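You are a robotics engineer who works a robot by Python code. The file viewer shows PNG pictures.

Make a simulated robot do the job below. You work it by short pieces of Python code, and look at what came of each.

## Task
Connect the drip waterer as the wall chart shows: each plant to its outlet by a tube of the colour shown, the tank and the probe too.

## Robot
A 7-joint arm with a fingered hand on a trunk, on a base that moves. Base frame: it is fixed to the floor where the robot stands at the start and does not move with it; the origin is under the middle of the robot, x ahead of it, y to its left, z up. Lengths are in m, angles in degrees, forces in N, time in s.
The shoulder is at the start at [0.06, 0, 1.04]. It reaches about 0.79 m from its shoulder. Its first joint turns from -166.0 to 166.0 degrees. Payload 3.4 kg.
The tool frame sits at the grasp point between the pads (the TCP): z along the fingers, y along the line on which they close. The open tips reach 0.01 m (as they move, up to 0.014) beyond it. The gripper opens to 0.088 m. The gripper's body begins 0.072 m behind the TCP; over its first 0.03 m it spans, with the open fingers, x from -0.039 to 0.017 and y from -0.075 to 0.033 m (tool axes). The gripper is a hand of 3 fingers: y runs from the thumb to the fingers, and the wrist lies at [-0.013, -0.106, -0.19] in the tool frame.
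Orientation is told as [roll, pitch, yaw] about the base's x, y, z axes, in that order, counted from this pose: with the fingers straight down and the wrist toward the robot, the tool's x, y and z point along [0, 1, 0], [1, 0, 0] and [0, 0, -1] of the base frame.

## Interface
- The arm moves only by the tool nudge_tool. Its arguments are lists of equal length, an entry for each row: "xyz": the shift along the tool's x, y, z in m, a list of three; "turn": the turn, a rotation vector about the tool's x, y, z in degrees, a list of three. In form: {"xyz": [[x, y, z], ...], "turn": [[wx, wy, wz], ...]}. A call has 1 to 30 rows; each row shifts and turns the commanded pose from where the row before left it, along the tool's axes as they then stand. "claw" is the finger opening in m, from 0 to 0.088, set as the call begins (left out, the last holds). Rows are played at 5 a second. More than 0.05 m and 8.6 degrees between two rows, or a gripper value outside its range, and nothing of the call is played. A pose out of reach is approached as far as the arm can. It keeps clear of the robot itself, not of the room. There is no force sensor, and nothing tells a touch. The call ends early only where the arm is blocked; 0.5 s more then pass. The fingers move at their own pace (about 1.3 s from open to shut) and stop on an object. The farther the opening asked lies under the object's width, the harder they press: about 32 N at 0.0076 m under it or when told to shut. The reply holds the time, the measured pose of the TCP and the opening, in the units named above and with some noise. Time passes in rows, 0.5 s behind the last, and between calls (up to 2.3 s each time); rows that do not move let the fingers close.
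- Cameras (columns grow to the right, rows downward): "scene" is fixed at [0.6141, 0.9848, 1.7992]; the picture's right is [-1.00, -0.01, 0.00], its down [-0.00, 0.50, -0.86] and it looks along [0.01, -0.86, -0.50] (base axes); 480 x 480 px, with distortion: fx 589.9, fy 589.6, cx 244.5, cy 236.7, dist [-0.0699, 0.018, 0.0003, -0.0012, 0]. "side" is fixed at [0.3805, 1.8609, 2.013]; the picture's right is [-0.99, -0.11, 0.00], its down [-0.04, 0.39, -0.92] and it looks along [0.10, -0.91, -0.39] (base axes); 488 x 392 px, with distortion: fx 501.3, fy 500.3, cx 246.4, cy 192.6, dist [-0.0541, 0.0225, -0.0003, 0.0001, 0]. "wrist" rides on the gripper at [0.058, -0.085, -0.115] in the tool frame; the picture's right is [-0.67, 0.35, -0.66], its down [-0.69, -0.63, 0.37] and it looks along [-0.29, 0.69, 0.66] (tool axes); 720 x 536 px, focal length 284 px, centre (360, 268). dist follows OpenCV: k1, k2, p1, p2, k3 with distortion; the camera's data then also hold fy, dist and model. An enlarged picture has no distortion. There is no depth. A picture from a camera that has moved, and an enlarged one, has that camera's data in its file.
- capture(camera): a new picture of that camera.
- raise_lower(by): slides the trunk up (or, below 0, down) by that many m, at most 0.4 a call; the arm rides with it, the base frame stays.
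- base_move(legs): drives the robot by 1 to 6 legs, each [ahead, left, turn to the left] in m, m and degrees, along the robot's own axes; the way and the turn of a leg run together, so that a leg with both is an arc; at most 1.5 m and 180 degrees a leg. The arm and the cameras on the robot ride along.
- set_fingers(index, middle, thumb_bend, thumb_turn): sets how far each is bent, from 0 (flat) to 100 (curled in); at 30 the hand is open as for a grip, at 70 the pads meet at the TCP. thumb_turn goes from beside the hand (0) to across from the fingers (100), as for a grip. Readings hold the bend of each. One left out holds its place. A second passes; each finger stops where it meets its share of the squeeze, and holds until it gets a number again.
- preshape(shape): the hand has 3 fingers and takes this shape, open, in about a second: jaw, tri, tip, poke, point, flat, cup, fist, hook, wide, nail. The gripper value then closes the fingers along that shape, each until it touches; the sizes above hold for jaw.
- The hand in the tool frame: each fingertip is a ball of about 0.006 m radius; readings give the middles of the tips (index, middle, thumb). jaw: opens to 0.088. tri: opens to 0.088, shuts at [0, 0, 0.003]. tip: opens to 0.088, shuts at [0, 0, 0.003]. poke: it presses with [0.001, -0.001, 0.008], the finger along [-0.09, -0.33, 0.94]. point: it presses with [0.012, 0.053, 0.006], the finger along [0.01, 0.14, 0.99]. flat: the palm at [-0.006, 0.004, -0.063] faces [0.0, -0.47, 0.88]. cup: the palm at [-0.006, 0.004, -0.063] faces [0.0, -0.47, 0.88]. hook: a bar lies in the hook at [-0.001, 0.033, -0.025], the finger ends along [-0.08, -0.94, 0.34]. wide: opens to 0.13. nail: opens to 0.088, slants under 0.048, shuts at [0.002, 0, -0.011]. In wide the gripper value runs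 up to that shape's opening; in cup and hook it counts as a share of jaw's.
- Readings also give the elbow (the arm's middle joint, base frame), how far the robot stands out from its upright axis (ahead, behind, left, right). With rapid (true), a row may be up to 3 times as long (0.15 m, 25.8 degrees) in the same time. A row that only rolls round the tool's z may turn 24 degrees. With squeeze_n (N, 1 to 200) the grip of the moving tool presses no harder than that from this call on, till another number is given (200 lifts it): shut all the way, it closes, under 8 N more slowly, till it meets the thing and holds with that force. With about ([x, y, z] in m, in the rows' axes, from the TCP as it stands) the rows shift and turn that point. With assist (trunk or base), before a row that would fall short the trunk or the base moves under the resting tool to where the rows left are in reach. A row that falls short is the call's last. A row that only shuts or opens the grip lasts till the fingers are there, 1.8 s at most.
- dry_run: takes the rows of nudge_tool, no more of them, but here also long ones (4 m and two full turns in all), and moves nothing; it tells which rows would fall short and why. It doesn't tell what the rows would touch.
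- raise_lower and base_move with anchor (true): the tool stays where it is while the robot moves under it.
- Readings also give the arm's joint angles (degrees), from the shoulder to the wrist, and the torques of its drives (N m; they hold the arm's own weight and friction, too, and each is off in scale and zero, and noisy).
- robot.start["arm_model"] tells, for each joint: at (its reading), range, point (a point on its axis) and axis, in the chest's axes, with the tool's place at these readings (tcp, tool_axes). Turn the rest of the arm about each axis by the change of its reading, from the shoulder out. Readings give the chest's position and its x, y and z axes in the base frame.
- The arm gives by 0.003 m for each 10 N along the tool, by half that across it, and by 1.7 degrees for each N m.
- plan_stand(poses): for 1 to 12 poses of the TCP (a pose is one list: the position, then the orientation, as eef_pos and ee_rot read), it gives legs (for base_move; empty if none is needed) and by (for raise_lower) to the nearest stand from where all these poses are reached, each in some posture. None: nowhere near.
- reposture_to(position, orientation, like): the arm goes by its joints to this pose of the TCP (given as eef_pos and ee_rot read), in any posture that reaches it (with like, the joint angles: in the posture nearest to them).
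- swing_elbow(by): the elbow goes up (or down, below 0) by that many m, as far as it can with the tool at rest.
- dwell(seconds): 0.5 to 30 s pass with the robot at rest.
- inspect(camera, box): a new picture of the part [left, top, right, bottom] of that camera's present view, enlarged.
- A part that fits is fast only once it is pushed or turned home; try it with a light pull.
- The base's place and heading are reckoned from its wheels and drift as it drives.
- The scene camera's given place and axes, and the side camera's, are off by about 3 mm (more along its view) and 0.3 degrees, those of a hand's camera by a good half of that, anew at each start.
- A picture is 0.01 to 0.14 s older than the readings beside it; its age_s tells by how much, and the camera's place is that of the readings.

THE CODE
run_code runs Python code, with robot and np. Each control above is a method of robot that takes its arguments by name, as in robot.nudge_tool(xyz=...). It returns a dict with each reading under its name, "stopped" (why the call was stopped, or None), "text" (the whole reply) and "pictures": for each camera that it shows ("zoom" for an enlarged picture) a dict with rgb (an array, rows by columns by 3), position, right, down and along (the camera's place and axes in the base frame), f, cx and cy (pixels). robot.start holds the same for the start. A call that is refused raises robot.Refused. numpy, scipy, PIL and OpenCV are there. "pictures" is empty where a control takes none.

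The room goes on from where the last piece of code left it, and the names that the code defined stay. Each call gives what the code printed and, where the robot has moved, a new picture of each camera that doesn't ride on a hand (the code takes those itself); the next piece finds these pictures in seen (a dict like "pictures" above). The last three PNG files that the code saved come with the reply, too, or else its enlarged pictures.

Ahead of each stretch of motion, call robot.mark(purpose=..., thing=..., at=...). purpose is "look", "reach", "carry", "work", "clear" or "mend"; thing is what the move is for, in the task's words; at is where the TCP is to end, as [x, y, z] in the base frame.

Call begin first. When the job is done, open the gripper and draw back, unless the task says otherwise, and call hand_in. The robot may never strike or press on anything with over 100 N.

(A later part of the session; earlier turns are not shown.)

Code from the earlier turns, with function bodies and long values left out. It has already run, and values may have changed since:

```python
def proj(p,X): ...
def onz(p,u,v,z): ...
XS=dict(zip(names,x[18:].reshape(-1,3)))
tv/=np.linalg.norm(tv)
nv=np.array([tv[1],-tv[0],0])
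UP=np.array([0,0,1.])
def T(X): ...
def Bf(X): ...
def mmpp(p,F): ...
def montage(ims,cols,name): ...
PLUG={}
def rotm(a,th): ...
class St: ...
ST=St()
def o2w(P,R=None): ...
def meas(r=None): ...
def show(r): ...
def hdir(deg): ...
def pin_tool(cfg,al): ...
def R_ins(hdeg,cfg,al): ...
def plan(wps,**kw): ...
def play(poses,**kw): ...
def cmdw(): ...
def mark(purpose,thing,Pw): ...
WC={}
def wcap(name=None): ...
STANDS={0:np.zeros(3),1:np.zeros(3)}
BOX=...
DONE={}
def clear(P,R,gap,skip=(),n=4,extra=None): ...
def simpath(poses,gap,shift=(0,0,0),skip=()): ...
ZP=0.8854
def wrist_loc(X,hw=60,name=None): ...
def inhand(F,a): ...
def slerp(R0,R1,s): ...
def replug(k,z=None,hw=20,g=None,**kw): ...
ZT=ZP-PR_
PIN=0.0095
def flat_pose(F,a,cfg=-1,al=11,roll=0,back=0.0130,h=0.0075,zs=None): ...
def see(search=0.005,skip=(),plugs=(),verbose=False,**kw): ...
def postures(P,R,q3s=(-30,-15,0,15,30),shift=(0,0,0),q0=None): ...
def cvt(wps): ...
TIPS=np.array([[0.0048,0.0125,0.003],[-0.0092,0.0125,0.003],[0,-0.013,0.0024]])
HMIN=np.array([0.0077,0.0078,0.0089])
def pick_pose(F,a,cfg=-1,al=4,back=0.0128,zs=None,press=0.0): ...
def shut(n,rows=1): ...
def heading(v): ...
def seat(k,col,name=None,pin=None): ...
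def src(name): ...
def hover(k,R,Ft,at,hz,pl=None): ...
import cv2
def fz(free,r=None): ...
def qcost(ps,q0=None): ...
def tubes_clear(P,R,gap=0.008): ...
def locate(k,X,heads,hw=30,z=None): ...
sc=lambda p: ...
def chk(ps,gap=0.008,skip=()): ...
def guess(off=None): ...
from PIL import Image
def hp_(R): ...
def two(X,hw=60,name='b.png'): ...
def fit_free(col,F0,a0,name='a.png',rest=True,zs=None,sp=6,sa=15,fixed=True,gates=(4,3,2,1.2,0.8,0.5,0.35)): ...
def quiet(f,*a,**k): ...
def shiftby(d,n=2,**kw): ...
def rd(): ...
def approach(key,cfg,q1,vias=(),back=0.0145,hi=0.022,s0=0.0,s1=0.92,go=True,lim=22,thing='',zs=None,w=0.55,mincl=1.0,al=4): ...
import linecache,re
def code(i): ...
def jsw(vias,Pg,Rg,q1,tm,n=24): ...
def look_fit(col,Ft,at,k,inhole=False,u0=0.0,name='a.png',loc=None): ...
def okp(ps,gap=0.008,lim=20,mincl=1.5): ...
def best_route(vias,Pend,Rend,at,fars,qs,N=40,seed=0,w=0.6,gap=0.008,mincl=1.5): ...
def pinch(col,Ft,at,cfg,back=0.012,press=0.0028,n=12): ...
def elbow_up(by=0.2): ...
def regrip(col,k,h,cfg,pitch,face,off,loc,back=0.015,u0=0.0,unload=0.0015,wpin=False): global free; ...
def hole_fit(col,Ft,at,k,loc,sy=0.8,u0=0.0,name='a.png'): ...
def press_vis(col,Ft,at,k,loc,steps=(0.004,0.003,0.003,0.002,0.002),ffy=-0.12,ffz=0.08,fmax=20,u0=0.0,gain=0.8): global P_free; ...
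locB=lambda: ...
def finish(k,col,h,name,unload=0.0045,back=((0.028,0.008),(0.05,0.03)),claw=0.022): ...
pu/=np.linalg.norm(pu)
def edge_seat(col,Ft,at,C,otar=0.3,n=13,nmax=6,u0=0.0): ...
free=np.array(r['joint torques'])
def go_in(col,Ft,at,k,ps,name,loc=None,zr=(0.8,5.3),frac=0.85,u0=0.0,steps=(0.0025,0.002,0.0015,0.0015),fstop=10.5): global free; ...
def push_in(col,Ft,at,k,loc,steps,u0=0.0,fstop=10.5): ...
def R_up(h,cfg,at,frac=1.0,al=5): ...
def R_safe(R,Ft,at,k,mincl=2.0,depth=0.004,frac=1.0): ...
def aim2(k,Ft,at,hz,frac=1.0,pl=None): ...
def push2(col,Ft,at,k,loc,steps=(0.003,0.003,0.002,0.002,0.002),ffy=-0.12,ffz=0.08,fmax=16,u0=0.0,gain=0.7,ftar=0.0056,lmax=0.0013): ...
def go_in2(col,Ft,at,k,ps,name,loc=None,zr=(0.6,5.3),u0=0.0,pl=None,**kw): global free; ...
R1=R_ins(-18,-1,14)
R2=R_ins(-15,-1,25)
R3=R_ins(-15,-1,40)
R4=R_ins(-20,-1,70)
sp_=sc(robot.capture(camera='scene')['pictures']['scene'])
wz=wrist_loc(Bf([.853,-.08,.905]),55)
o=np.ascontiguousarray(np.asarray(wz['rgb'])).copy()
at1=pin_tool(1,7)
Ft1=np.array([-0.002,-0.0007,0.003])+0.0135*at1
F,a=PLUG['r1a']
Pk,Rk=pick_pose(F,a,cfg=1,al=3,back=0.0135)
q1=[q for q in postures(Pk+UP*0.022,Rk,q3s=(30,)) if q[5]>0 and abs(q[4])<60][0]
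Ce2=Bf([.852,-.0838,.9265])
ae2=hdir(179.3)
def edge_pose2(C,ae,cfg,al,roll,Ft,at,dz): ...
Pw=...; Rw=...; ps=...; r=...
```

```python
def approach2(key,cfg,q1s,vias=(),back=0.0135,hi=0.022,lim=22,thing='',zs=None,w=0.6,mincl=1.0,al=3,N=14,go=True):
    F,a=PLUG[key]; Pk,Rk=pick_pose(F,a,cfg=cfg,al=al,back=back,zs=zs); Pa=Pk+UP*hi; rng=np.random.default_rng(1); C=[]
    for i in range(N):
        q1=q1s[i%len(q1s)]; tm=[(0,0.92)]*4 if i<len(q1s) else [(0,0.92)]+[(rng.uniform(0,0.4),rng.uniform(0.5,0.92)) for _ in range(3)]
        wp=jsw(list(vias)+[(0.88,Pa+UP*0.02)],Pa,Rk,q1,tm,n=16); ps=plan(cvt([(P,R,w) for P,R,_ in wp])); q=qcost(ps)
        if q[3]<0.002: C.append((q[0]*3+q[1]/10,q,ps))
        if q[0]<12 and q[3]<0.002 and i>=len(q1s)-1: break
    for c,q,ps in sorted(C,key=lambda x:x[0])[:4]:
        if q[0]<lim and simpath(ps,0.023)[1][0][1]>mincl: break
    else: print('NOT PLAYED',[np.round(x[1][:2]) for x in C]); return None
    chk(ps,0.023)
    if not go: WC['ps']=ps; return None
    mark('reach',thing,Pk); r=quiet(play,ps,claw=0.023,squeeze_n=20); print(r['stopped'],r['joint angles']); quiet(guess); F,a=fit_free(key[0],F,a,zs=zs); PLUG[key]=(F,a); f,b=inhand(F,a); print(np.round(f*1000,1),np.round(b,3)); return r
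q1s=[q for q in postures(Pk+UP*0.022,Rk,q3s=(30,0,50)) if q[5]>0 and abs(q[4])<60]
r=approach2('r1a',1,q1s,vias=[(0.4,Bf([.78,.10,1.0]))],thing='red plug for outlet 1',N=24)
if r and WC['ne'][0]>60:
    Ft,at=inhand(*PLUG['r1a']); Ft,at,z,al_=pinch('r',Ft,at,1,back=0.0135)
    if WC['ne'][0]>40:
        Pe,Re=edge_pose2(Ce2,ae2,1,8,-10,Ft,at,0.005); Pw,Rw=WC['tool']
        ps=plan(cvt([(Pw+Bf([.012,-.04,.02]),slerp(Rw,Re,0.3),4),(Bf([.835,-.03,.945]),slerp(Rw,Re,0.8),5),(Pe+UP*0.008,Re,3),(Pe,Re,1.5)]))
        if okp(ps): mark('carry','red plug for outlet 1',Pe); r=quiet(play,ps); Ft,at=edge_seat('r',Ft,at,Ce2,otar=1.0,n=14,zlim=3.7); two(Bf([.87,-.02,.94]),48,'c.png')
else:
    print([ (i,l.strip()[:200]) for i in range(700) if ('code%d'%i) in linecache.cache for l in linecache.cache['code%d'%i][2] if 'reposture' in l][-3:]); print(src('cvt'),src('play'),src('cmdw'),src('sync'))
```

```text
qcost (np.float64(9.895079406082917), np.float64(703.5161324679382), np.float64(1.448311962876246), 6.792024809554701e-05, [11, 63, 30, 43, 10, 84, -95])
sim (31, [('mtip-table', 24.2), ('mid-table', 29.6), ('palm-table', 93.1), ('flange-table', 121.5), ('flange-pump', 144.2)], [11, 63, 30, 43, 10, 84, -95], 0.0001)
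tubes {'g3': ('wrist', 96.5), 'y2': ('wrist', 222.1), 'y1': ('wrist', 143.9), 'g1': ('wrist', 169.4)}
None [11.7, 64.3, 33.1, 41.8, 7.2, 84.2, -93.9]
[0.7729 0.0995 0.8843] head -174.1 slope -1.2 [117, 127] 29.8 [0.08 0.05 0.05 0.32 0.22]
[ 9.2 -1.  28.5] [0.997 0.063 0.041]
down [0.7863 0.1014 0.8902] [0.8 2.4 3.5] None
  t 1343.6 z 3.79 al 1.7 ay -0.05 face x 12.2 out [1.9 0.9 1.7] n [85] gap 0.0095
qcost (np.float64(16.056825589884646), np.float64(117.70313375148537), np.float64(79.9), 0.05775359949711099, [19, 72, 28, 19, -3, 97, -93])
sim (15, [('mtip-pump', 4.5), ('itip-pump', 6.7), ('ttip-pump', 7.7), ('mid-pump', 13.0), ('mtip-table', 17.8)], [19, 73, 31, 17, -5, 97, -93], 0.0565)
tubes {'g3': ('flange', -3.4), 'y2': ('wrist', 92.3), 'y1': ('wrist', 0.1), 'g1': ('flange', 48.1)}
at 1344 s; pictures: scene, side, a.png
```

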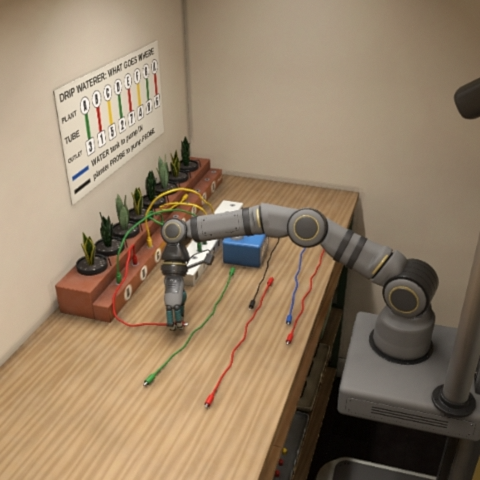

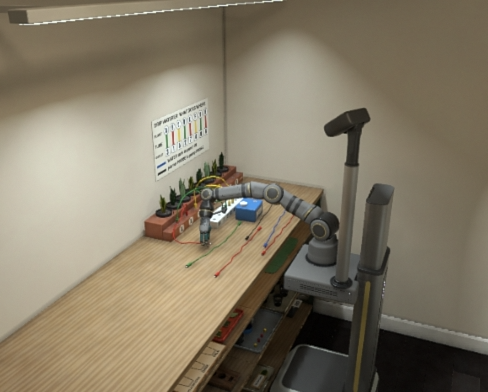

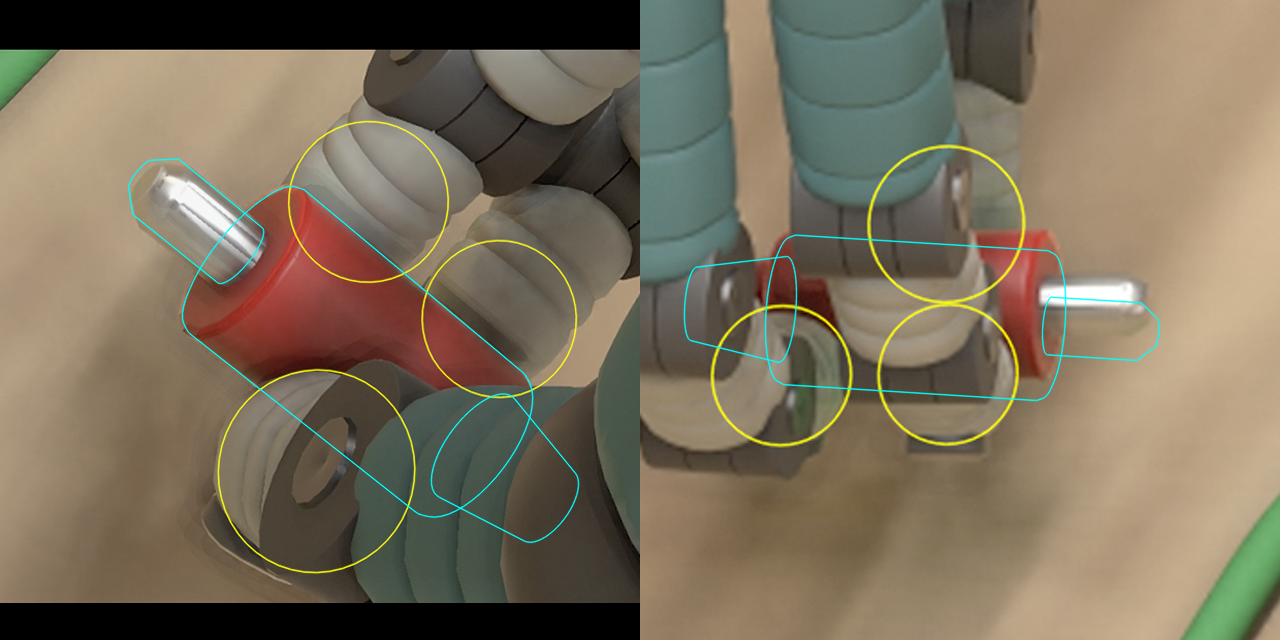

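```python
def push2(col,Ft,at,k,loc,steps=(0.001,0.002,0.003,0.002,0.002,0.002),ffy=-0.12,ffz=0.08,fmax=16,u0=0.0,gain=0.8,ftar=0.0056,lmax=0.0016,n0=15,nmax=21):
    x0=Ft[0]; Ft,at,a,face=hole_fit(col,Ft,at,k,loc,u0=u0); tot=0; f=fz(free); n=n0
    for s in steps:
        Pc,Rc=cmdw(); l=np.array([a[0],a[1],0])*0.022*gain; l*=min(1,lmax/max(np.linalg.norm(l),1e-9)); hz=Rc[:,2]*[1,1,0]; hz/=np.linalg.norm(hz); w=Rc@np.array([-0.013,-0.106,-0.19]); ax=np.cross(w,UP); ax/=np.linalg.norm(ax)
        n2=float(np.clip(round((f[2]+s*1300)*1.9),n,nmax)); kw=dict(claw=0.0,squeeze_n=n2) if n2>n else {}; n=n2
        z0=rd()[2]; r=quiet(play,plan([(Pc+l+s*(ffy*Rc[:,1]+ffz*hz-UP),rotm(ax,np.radians(s*1000*0.22))@Rc,1.5)]),**kw); tot+=s; f=fz(free)
        print('push',round(tot*1000,1),'n',n,'dz',round((rd()[2]-z0)*1000,1),rd(),'force',f,'tip x',np.array(r['fingertips'])[:,0]*1000,'pitch',hp_(o2w(*meas())[1])[1:3],r['stopped'])
        Ft,at,a,face=hole_fit(col,Ft,at,k,loc,u0=u0); z=(Ft-0.012*at)[2]*1000
        if r['stopped'] or f[2]>fmax or face<ftar or np.hypot(a[0],a[1])>0.19 or abs(Ft[0]-x0)>0.0035 or WC['ne'][0]<33 or not 0<z<6.3: break
    return Ft,at,face
def aim2(k,Ft,at,hz,frac=1.0,pl=None):
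    Pc,Rc=cmdw(); Pw,Rw=WC['tool']; R2=R_safe(Rw,Ft,at,k,mincl=1.0,depth=0.003,frac=frac); P2=XS[k]+UP*(hz+0.0025)-R2@(Ft+((pl or PIN)-0.0025)*at); return P2+(Pc-Pw),R2@Rw.T@Rc
def go_in2(col,Ft,at,k,ps,name,loc=None,zr=(1.0,5.6),u0=0.0,pl=None,n0=15,**kw):
    global free
    loc=loc or see
    if ps:
        mark('carry',name,XS[k]+UP*0.03); r=quiet(play,ps)
        if r['stopped']: print('STOPPED',r['stopped']); return Ft,at,None
    Ft,at,e=look_fit(col,Ft,at,k,loc=loc,u0=u0); z=(Ft-0.012*at)[2]*1000
    if not(zr[0]<z<zr[1] and WC['ne'][0]>38 and np.linalg.norm(e[:2])<0.008): print('HALT'); return Ft,at,None
    mark('work',name,XS[k]+UP*0.018); P2,R2=aim2(k,Ft,at,0.002,pl=pl); r=quiet(play,plan([(P2,R2,2)]),claw=0.0,squeeze_n=n0); free=np.array(r['joint torques'])
    Ft,at,e=look_fit(col,Ft,at,k,loc=loc,u0=u0); z=(Ft-0.012*at)[2]*1000
    if not(zr[0]-0.4<z<zr[1]+0.4 and WC['ne'][0]>38 and np.linalg.norm(e[:2])<0.0028): print('HALT'); return Ft,at,None
    Pc,Rc=cmdw(); r=quiet(play,plan([(Pc-e+UP*0.0006,Rc,1.5),(Pc-e-UP*0.003,Rc,1.5)])); print('  mouth',rd(),fz(free))
    return push2(col,Ft,at,k,loc,u0=u0,n0=n0,**kw)
quiet(guess); Rend=R_safe(R_ins(-52,1,5),Ft,at,'1',mincl=1.0,depth=0.003); print(np.round(np.degrees(T(Rend@at)[:2]),1),hp_(Rend)); Pend=hover('1',Rend,Ft,at,0.005); qs=[q for q in postures(Pend,Rend,q3s=(10,30)) if abs(q[4])<60]; print([np.round(q) for q in qs])
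vias=[(0.2,Bf([.78,.08,.945])),(0.5,Bf([.785,-.02,.975])),(0.85,Bf([.832,-.143,.965]))]
ps=best_route(vias,Pend,Rend,at,[Bf([.93,.13,ZP]),Bf([.92,.08,ZP]),Bf([.94,-.04,ZP])],qs,N=40)
if ps:
    Ft,at,face=go_in2('r',Ft,at,'1',ps,'red plug into outlet 1'); two(XS['1']+UP*0.015,12,'b.png')
```

```text
[-5.9  2.4] [-52, 7, 0, -52]
[array([ 20.,  39.,  10., 109.,   4., -52., -94.]), array([  37.,   43.,   30.,  109.,    3.,  -52., -108.])]
cost 0.68 rot 105 [[0.25, 0.68], [0.4, 0.89], [0.28, 0.78]] [ 20.  39.  10. 109.   4. -52. -94.] 12.0 s
plug [(-171, -1), (-171, 0), (-172, 1), (-173, 1), (-177, 5), (178, 18), (174, 33), (171, 47), (168, 61), (162, 74), (152, 84), (157, 84)]
out [ 0.22  0.22  0.22  0.21  0.2   0.21  0.2   0.14  0.04 -0.08 -0.18 -0.16]
qcost (np.float64(12.269609329239735), np.float64(346.7482672987119), np.float64(3.8197886670191843), 9.632948266683683e-05, [16, 39, 5, 109, 4, -52, -92])
sim (20, [('cam-table', 10.3), ('index-pump', 16.2), ('itip-pump', 16.6), ('ttip-plug2', 18.2), ('mtip-table', 23.9)], [16, 39, 5, 109, 4, -52, -92], 0.0001)
tubes {'g3': ('ttip', 61.5), 'y2': ('ttip', 100.4), 'y1': ('mid', 109.7), 'g1': ('ttip', 21.8)}
  tip [-0.65  1.84  5.78] tilt [-4.4  6.9] Mt [ 0.6 -0.9  4. ] al -1.1 [56, 45] 11.1 t-c [-2.4  3.1  0.1] gap 0.0096
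  tip [-0.14 -1.84  2.68] tilt [-7.1 -4.3] Mt [-0.6 -1.3  2.9] al 3.7 [68, 55] 16.6 t-c [-1.2  2.9 -0.6] gap 0.0083
  mouth [ 0.8491 -0.1591  0.9393] [-0.  -0.1  0.1]
   face 7.8 tilt [-3.6 -6.6] Mt [-2.7 -1.2  2.9] al 7.7 [25, 54] 8.3
push 1.0 n 15.0 dz 0.1 [ 0.8487 -0.1598  0.9394] force [-0.7  0.8  3.7] tip x [ 3.4 -8.8 -0.7] pitch [5, -4] None
   face 7.7 tilt [-3.2 -6.4] Mt [-3.  -1.2  2.6] al 7.9 [33, 46] 10.2
push 3.0 n 15.0 dz -0.9 [ 0.848  -0.1611  0.9385] force [2.  0.9 6.4] tip x [ 3.  -8.9 -0.2] pitch [5, -4] None
   face 6.5 tilt [-2.9 -3. ] Mt [-3.  -1.   2.7] al 5.7 [44, 46] 9.3
push 6.0 n 20.0 dz -1.0 [ 0.8494 -0.1619  0.9375] force [10.5  0.9 13.9] tip x [11.4 -9.   0.3] pitch [5, -4] None
   face 6.3 tilt [-5.8 -3.5] Mt [-2.1 -0.7  1.6] al 4.6 [36, 25] 4.9
push 8.0 n 21.0 dz -2.1 [ 0.8453 -0.1624  0.9354] force [ 5.2  1.8 12.6] tip x [ 6.  -9.3  0.3] pitch [6, -4] None
   face 3.9 tilt [ 3. -1.] Mt [-3.  -0.8  2.2] al 8.5 [26, 52] 10.3
at 1358 s; pictures: scene, side, a.png, b.png
```

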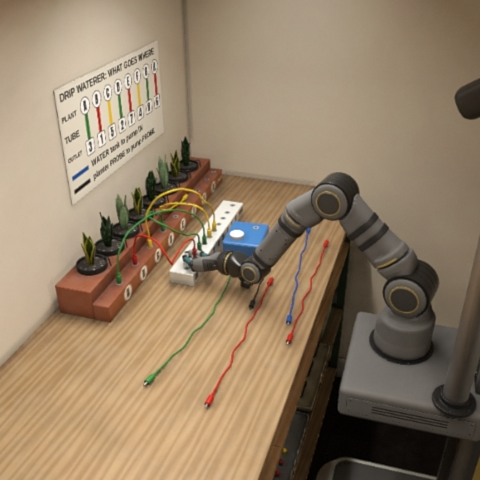

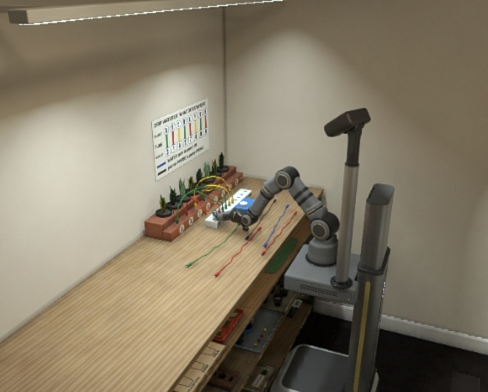

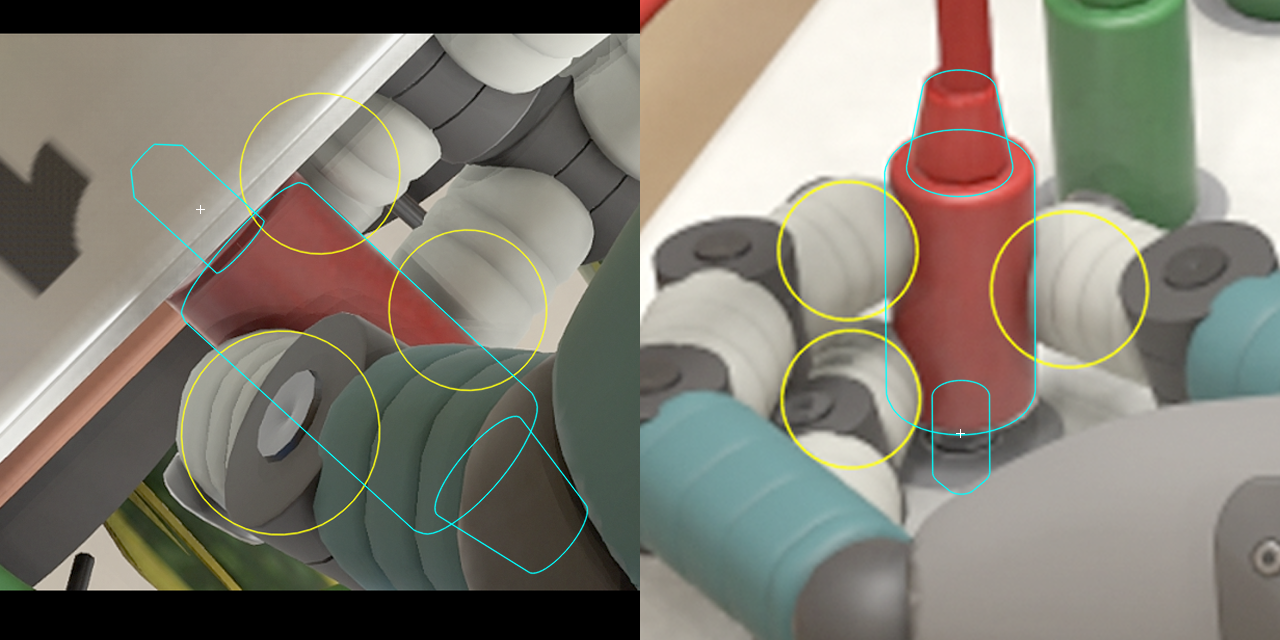

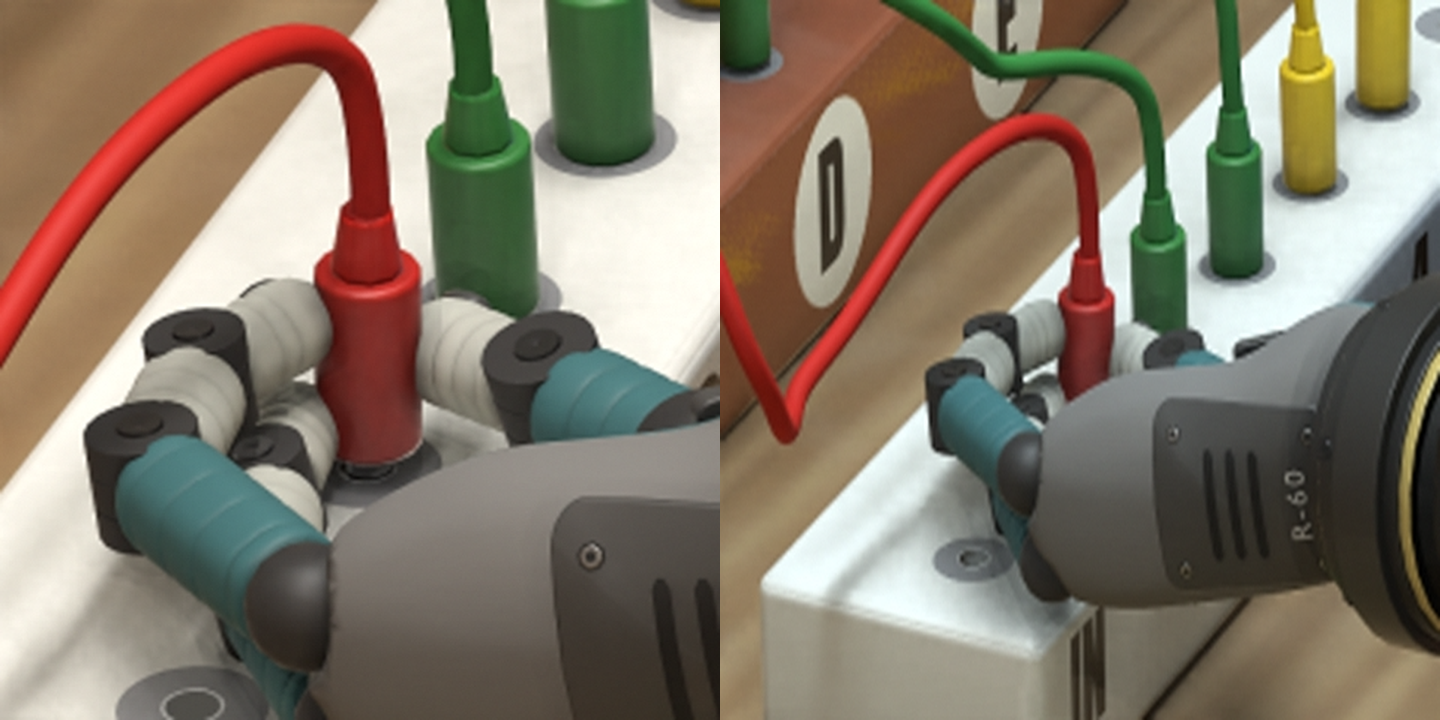

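```python
print(clear(*WC['tool'],0.008,n=4)); print(src('seat')); print(src('upright'))
def home(col,k,h,cfg,pitch,face,off,loc,u0=0.0,unload=0.006,n=22,back=0.015,**kw):
    global free
    Ft,at,e=regrip(col,k,h,cfg,pitch,face,off,loc,back=back,u0=u0,unload=unload)
    if not(np.linalg.norm(e)<0.0045 and WC['ne'][0]>25 and WC['ne'][1]>22): print('HALT'); return Ft,at,None
    Pw,Rw=WC['tool']; Fw,aw=Pw+Rw@Ft,Rw@at
    if np.linalg.norm(e)>0.0006: r=shiftby(e,1.5); free=np.array(r['joint torques'])
    quiet(shut,7); quiet(shut,14); quiet(shut,n); quiet(loc); Ft,at=inhand(Fw,aw)
    return press_vis(col,Ft,at,k,loc,u0=u0,**kw)
off1=Bf([-0.0015,0.003,-0.0004])
Ft,at,face=home('r','1',-52,1,11,0.004,off1,see,unload=0.007); two(XS['1']+UP*0.015,12,'b.png')
```

```text
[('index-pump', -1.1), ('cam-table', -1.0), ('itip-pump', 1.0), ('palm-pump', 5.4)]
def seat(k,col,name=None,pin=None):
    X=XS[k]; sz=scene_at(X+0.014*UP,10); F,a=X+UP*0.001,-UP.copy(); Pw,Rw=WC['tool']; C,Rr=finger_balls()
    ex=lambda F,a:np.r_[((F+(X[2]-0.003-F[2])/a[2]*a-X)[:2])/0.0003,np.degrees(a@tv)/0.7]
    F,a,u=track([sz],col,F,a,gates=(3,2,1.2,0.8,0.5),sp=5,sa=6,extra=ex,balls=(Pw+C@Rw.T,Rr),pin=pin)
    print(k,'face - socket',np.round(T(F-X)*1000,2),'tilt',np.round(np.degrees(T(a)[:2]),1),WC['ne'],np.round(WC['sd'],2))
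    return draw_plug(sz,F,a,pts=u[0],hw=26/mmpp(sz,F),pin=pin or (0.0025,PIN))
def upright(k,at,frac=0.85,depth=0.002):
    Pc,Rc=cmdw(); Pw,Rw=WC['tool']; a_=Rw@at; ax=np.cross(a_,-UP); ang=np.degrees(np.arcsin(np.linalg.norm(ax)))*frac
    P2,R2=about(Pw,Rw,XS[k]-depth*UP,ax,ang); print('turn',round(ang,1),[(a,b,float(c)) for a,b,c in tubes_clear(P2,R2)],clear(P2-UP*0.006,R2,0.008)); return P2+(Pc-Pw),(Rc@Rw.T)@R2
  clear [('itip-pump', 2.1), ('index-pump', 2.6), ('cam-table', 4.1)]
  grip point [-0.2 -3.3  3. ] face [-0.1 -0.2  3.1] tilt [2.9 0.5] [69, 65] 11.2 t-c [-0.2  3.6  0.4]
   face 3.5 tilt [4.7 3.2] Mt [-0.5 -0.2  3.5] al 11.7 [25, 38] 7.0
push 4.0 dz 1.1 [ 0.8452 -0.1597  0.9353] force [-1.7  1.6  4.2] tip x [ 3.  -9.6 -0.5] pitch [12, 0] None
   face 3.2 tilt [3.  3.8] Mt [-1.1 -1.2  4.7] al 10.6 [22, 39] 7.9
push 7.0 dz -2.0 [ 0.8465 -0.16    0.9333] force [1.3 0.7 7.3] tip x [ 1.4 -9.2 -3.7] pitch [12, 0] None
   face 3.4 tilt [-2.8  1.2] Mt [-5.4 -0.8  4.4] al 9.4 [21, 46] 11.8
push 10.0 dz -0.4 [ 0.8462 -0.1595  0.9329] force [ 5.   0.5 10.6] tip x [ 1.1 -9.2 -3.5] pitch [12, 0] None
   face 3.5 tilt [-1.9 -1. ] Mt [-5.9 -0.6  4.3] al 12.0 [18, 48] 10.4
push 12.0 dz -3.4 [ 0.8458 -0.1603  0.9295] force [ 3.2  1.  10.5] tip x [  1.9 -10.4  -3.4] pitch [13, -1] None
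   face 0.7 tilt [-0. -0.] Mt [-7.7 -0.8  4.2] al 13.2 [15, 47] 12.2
at 1368 s; pictures: scene, side, a.png, b.png
```

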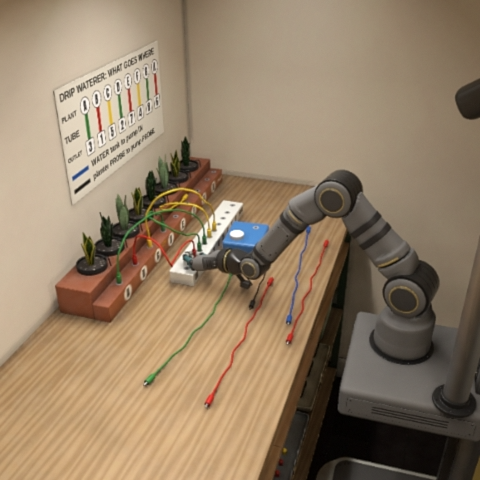

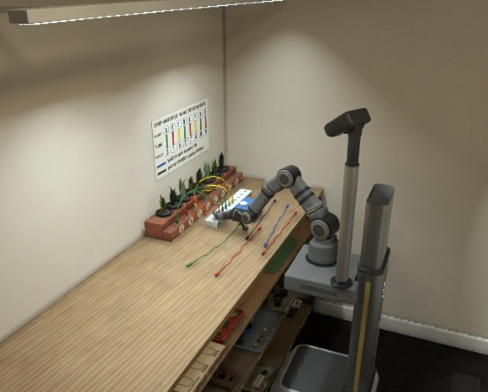

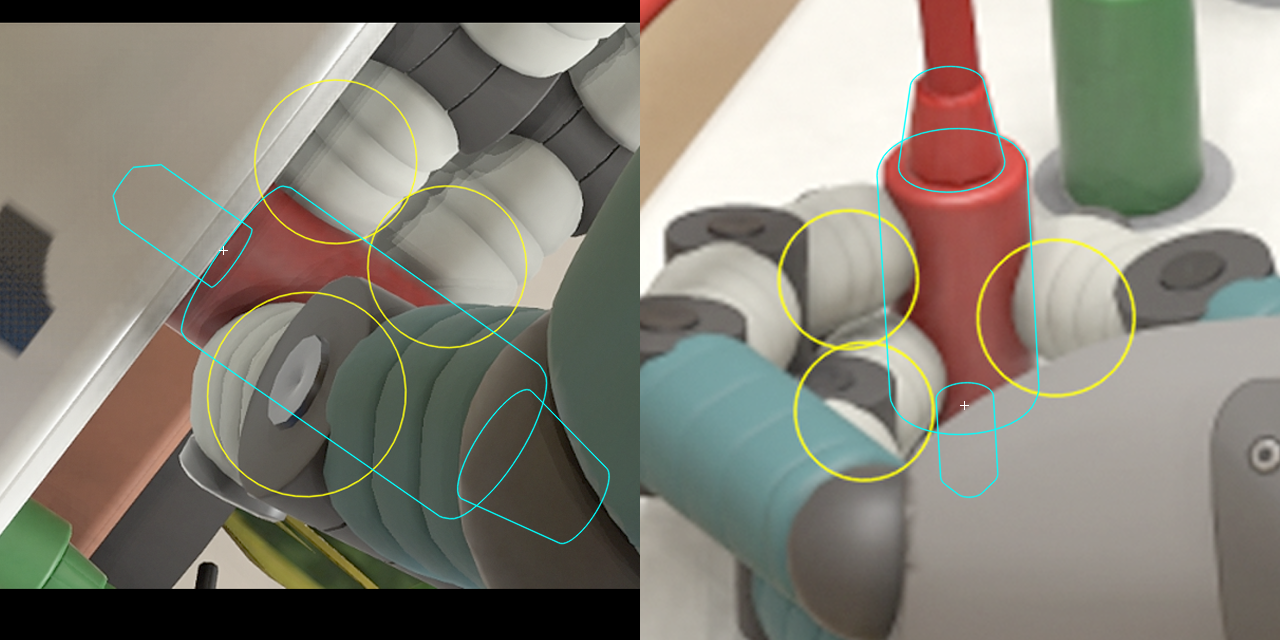

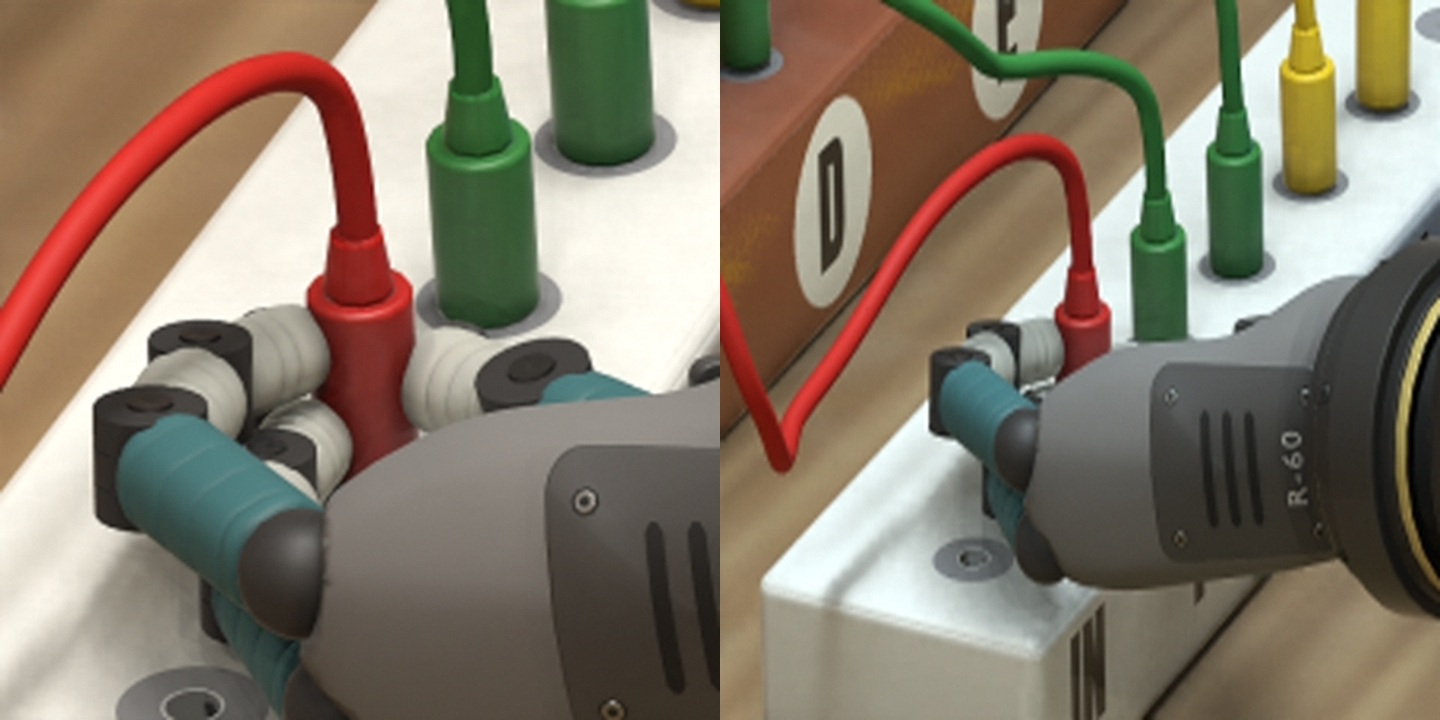

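```python
r=shiftby(-UP*0.0015,1); print(rd(),fz(free))
im=finish('1','r',-52,'red plug in outlet 1',unload=0.0095,back=((0.025,0.012),(0.05,0.04)))
i2=replug('ba',hw=16); i3=replug('bb',hw=16); montage([im,i2,i3],3,'a.png'); two(Bf([.64,-.22,.92]),95,'b.png'); show(ST.last)
F,a=PLUG['ba']; Pk,Rk=pick_pose(F,a,cfg=1,al=2,back=0.013); print('pick',[np.round(q).astype(int).tolist() for q in postures(Pk+UP*0.022,Rk,q3s=(30,0,-30))]); print(BOX)
at1=pin_tool(1,2); Ft1=np.array([-0.002,-0.0007,0.003])+0.013*at1
for h in (-30,-45,-60):
    R=R_ins(h,1,3); P=hover('T',R,Ft1,at1,-0.008); print(h,clear(P,R,0.008,n=4),[np.round(q).astype(int).tolist() for q in postures(P,R,q3s=(0,30))])
```

```text
[ 0.845  -0.1595  0.9292] [ 1.   1.8 12.3]
unloaded [ 2.4  0.9 -5. ] pull dz 1.5 [-5.5  2.8 -9.9]
1 face - socket [-0.09  0.01  0.78] tilt [2. 0.] [32] [0.09 0.37 0.35 0.6  0.75]
ba [0.5399 0.0005 0.8855] yaw 95.4 pitch 0.3 [114] 10.9
bb [ 0.5859 -0.4792  0.8854] yaw -84.1 pitch -0.0 [22] 1.5
t 1374.2 stopped None TCP(dtz) [ 0.8132 -0.1216  0.9735] off cmd mm [-0.8  2.1 -0.2] deg [ 0.4 -0.1  0. ] gap 0.0231
  q [11.7, 25.1, 5.6, 119.2, 11.6, -43.5, -91.9] tq [0.18, -8.74, 0.65, -5.6, -0.05, -0.83, 0.03] elbow [ 0.4101 -0.0287  1.2639] tips [[0.004, 0.0172, 0.0034], [-0.0088, 0.0172, 0.0038], [0.0005, -0.0179, 0.0024]] [60.0, 60.0, 60.0, 100.0]
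pick []
{'table': (0.476, 1.2, -0.76, 2, 0, 0.8789), 'pump': (0.8195, 0.887, -0.521, -0.08, 0, 0.92), 'tank': (0.672, 0.787, -0.343, -0.212, 0, 0.955), 'cap': (0.728, 0.768, -0.264, -0.224, 0, 0.967), 'ledge': (0.9605, 1.005, -0.733, 0.123, 0, 0.93), 'box': (1.005, 1.104, -0.733, 0.123, 0, 0.963), 'pots': (1.006, 1.1, -0.68, 0.07, 0, 0.996), 'plants': (1.025, 1.09, -0.67, 0.06, 0, 1.09), 'wall': (1.11, 2, -2, 2, 0, 3), 'rwall': (-1, 2, -2, -0.76, 0, 3)}
-30 [('index-tank', -0.8), ('itip-tank', 1.5), ('thumb-tank', 3.6), ('ttip-tank', 5.4)] [[54, 37, 0, 110, -66, -73, -58], [80, 41, 30, 110, -77, -59, -63], [54, 37, 0, 110, 114, 73, 122], [80, 41, 30, 110, 103, 59, 117]]
-45 [('palm-tank', -0.9), ('index-tank', -0.8), ('itip-tank', 1.5), ('thumb-tank', 3.6)] [[47, 32, 0, 120, -44, -66, -69], [75, 36, 30, 120, -49, -56, -80], [47, 32, 0, 120, 136, 66, 111], [75, 36, 30, 120, 131, 56, 100]]
-60 [('palm-tank', -1.7), ('index-tank', -0.8), ('itip-tank', 1.5), ('index-cap', 2.6)] [[38, 29, 0, 125, -17, -63, -81], [66, 33, 30, 125, -19, -59, -95], [38, 29, 0, 125, 163, 63, 99], [66, 33, 30, 125, 161, 59, 85]]
at 1374 s; pictures: scene, side, a.png, b.png
```

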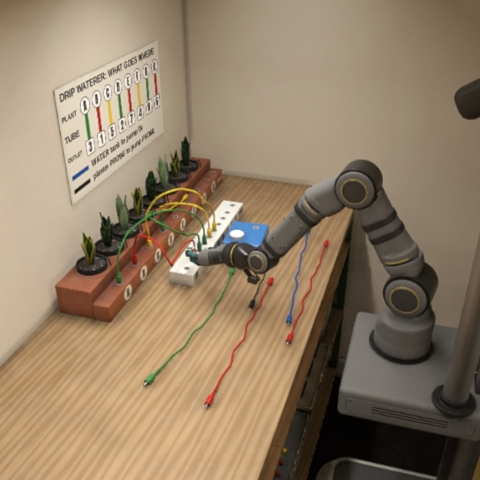

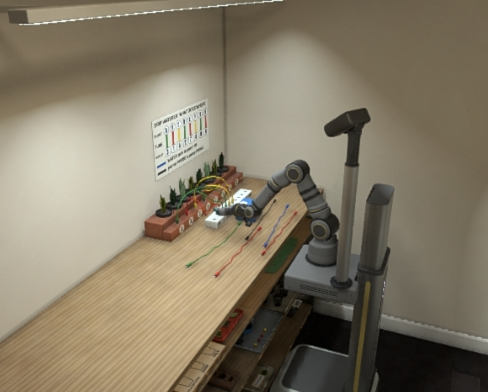

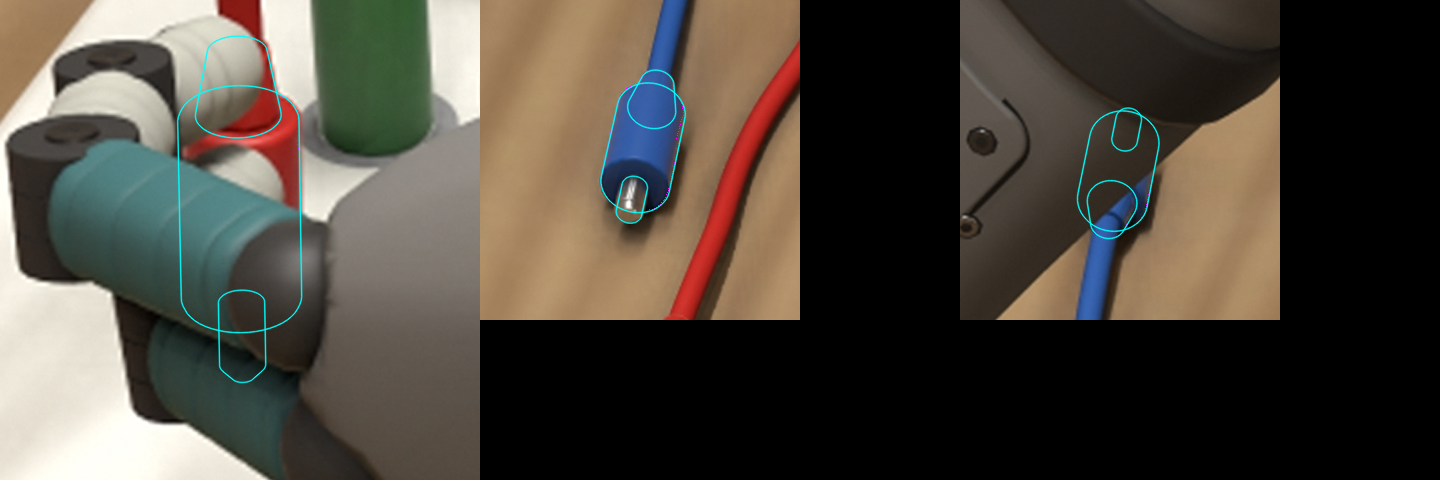

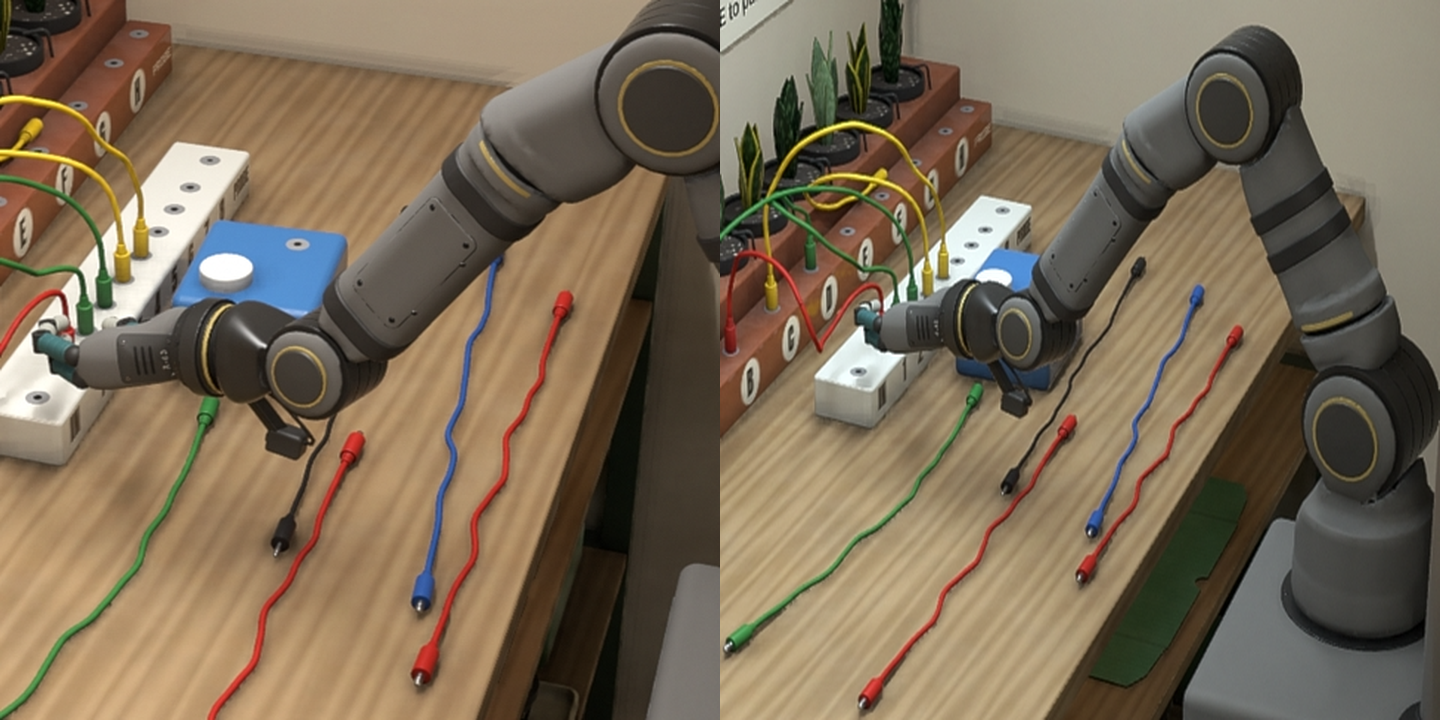

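```python
Pw,Rw=WC['tool']; R1=R_ins(-60,1,55); P1=Bf([.63,-.07,1.03])
ps=plan(cvt([(Bf([.76,-.10,1.0]),slerp(Rw,R1,0.25),3),(P1,R1,5)]))
if okp(ps,0.023):
    mark('reach','blue tube for the tank',PLUG['bb'][0]+UP*0.005); r=quiet(play,ps); quiet(guess); print(r['joint angles'],r['robot x, y, heading'],r['stands out'])
    montage([seat(k,DONE[k]) for k in '12345ABCD'],5,'a.png')
L=[i for i in range(700) if ('code%d'%i) in linecache.cache and 'robot.base_move' in code(i)]; print(L); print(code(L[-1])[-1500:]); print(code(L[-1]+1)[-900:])
print(src('sync'),src('add_view'),src('run_ba'),src('guess'),src('o2w')); print(STANDS, nv,tv)
```

```text
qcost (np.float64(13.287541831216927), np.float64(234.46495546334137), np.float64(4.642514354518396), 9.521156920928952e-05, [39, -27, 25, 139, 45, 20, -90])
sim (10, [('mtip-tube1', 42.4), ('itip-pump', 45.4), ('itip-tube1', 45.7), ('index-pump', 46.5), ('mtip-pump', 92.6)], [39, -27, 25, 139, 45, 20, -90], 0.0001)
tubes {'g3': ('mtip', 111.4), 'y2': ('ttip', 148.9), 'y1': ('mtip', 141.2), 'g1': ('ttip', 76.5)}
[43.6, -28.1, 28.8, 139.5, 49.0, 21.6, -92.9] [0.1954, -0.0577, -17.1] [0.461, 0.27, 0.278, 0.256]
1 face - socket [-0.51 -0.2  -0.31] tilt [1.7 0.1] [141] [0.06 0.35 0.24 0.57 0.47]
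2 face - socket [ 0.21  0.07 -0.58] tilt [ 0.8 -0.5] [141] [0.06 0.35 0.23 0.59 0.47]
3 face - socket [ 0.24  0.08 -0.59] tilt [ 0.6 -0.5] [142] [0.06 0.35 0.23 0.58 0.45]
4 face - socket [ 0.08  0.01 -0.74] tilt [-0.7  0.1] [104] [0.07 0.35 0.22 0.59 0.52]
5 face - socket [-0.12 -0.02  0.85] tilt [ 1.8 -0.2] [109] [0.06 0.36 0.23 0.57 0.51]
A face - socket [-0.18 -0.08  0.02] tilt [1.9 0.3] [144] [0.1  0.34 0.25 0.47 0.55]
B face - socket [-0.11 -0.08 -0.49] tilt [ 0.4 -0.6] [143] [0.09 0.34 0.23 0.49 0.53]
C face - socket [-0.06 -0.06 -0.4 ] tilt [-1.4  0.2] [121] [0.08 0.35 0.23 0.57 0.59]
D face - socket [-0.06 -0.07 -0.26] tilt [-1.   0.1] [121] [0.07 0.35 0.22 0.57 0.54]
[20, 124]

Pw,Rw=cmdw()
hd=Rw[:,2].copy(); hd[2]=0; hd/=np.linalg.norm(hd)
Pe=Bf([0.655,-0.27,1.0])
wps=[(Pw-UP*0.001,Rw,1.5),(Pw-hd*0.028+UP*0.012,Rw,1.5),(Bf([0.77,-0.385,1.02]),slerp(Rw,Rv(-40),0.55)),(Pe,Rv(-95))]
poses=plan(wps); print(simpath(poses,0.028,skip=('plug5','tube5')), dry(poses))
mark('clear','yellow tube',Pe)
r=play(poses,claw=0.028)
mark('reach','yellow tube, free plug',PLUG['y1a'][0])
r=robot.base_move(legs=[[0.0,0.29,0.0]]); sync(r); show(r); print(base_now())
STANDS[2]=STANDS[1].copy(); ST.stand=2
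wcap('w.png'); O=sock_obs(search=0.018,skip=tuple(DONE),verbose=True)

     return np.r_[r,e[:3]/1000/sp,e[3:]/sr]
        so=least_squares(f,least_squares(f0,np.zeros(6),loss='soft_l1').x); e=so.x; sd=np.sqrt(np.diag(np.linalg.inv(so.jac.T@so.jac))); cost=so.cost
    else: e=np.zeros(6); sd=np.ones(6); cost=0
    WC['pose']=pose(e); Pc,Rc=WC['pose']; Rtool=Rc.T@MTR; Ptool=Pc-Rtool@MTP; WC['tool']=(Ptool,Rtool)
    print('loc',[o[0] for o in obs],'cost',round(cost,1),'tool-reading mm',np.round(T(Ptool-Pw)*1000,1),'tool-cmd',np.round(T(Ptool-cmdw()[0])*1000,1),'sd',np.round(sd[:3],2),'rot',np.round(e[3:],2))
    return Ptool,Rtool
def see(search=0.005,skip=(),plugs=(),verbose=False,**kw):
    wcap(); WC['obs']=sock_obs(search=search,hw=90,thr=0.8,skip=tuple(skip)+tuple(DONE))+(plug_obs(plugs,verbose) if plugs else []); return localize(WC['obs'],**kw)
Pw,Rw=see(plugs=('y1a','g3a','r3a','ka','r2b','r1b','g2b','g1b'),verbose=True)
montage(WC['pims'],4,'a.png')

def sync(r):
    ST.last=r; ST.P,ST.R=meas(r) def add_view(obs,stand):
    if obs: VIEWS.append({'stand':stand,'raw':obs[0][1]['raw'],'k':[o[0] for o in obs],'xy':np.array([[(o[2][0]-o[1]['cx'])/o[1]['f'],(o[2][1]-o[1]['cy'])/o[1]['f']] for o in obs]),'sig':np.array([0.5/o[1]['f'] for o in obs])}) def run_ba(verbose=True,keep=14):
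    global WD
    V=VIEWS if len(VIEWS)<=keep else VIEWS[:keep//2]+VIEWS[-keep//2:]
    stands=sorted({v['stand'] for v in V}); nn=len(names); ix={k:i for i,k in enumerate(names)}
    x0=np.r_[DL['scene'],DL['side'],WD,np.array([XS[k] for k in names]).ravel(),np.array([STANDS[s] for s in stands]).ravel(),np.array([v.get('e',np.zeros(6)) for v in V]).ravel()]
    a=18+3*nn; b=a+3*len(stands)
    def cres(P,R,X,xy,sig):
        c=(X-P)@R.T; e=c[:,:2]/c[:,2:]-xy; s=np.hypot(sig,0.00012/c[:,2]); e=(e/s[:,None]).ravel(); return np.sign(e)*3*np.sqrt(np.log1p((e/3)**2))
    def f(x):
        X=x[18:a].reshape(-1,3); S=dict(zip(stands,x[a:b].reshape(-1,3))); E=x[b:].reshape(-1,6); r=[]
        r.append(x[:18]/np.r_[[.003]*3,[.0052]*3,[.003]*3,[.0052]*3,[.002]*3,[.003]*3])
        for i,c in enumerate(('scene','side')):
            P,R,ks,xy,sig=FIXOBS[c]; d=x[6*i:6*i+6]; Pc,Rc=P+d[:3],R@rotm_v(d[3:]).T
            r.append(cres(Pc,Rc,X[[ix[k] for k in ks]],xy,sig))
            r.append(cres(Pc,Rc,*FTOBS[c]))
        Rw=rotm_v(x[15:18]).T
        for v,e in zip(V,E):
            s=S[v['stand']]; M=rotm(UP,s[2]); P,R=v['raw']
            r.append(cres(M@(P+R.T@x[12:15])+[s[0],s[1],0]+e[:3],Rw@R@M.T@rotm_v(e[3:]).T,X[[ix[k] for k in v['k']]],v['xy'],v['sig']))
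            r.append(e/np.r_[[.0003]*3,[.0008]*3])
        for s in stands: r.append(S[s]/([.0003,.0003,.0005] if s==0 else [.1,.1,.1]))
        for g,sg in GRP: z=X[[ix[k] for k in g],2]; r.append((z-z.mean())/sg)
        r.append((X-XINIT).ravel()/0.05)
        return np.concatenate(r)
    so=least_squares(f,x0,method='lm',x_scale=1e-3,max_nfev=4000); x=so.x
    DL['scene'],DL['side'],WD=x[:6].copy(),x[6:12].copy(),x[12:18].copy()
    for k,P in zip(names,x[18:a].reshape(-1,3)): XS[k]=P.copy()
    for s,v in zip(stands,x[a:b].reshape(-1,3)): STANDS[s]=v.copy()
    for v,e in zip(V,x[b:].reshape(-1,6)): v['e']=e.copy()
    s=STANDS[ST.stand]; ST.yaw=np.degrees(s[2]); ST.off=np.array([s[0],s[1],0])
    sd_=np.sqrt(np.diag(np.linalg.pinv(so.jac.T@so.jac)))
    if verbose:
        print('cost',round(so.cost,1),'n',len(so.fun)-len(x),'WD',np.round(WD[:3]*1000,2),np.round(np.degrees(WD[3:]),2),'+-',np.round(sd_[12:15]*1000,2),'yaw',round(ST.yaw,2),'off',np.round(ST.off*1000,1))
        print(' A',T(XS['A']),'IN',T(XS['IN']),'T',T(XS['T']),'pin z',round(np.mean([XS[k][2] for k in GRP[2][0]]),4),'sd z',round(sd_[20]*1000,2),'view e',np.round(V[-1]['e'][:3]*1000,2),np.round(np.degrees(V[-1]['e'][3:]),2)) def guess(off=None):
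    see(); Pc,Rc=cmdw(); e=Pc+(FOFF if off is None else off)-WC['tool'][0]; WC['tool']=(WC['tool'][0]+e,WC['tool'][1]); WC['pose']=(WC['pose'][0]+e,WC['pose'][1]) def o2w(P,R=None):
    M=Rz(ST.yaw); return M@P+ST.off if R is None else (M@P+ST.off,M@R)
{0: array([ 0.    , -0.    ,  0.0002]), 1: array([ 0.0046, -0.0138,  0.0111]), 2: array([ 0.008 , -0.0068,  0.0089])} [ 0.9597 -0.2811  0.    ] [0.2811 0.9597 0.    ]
at 1377 s; pictures: scene, side
```

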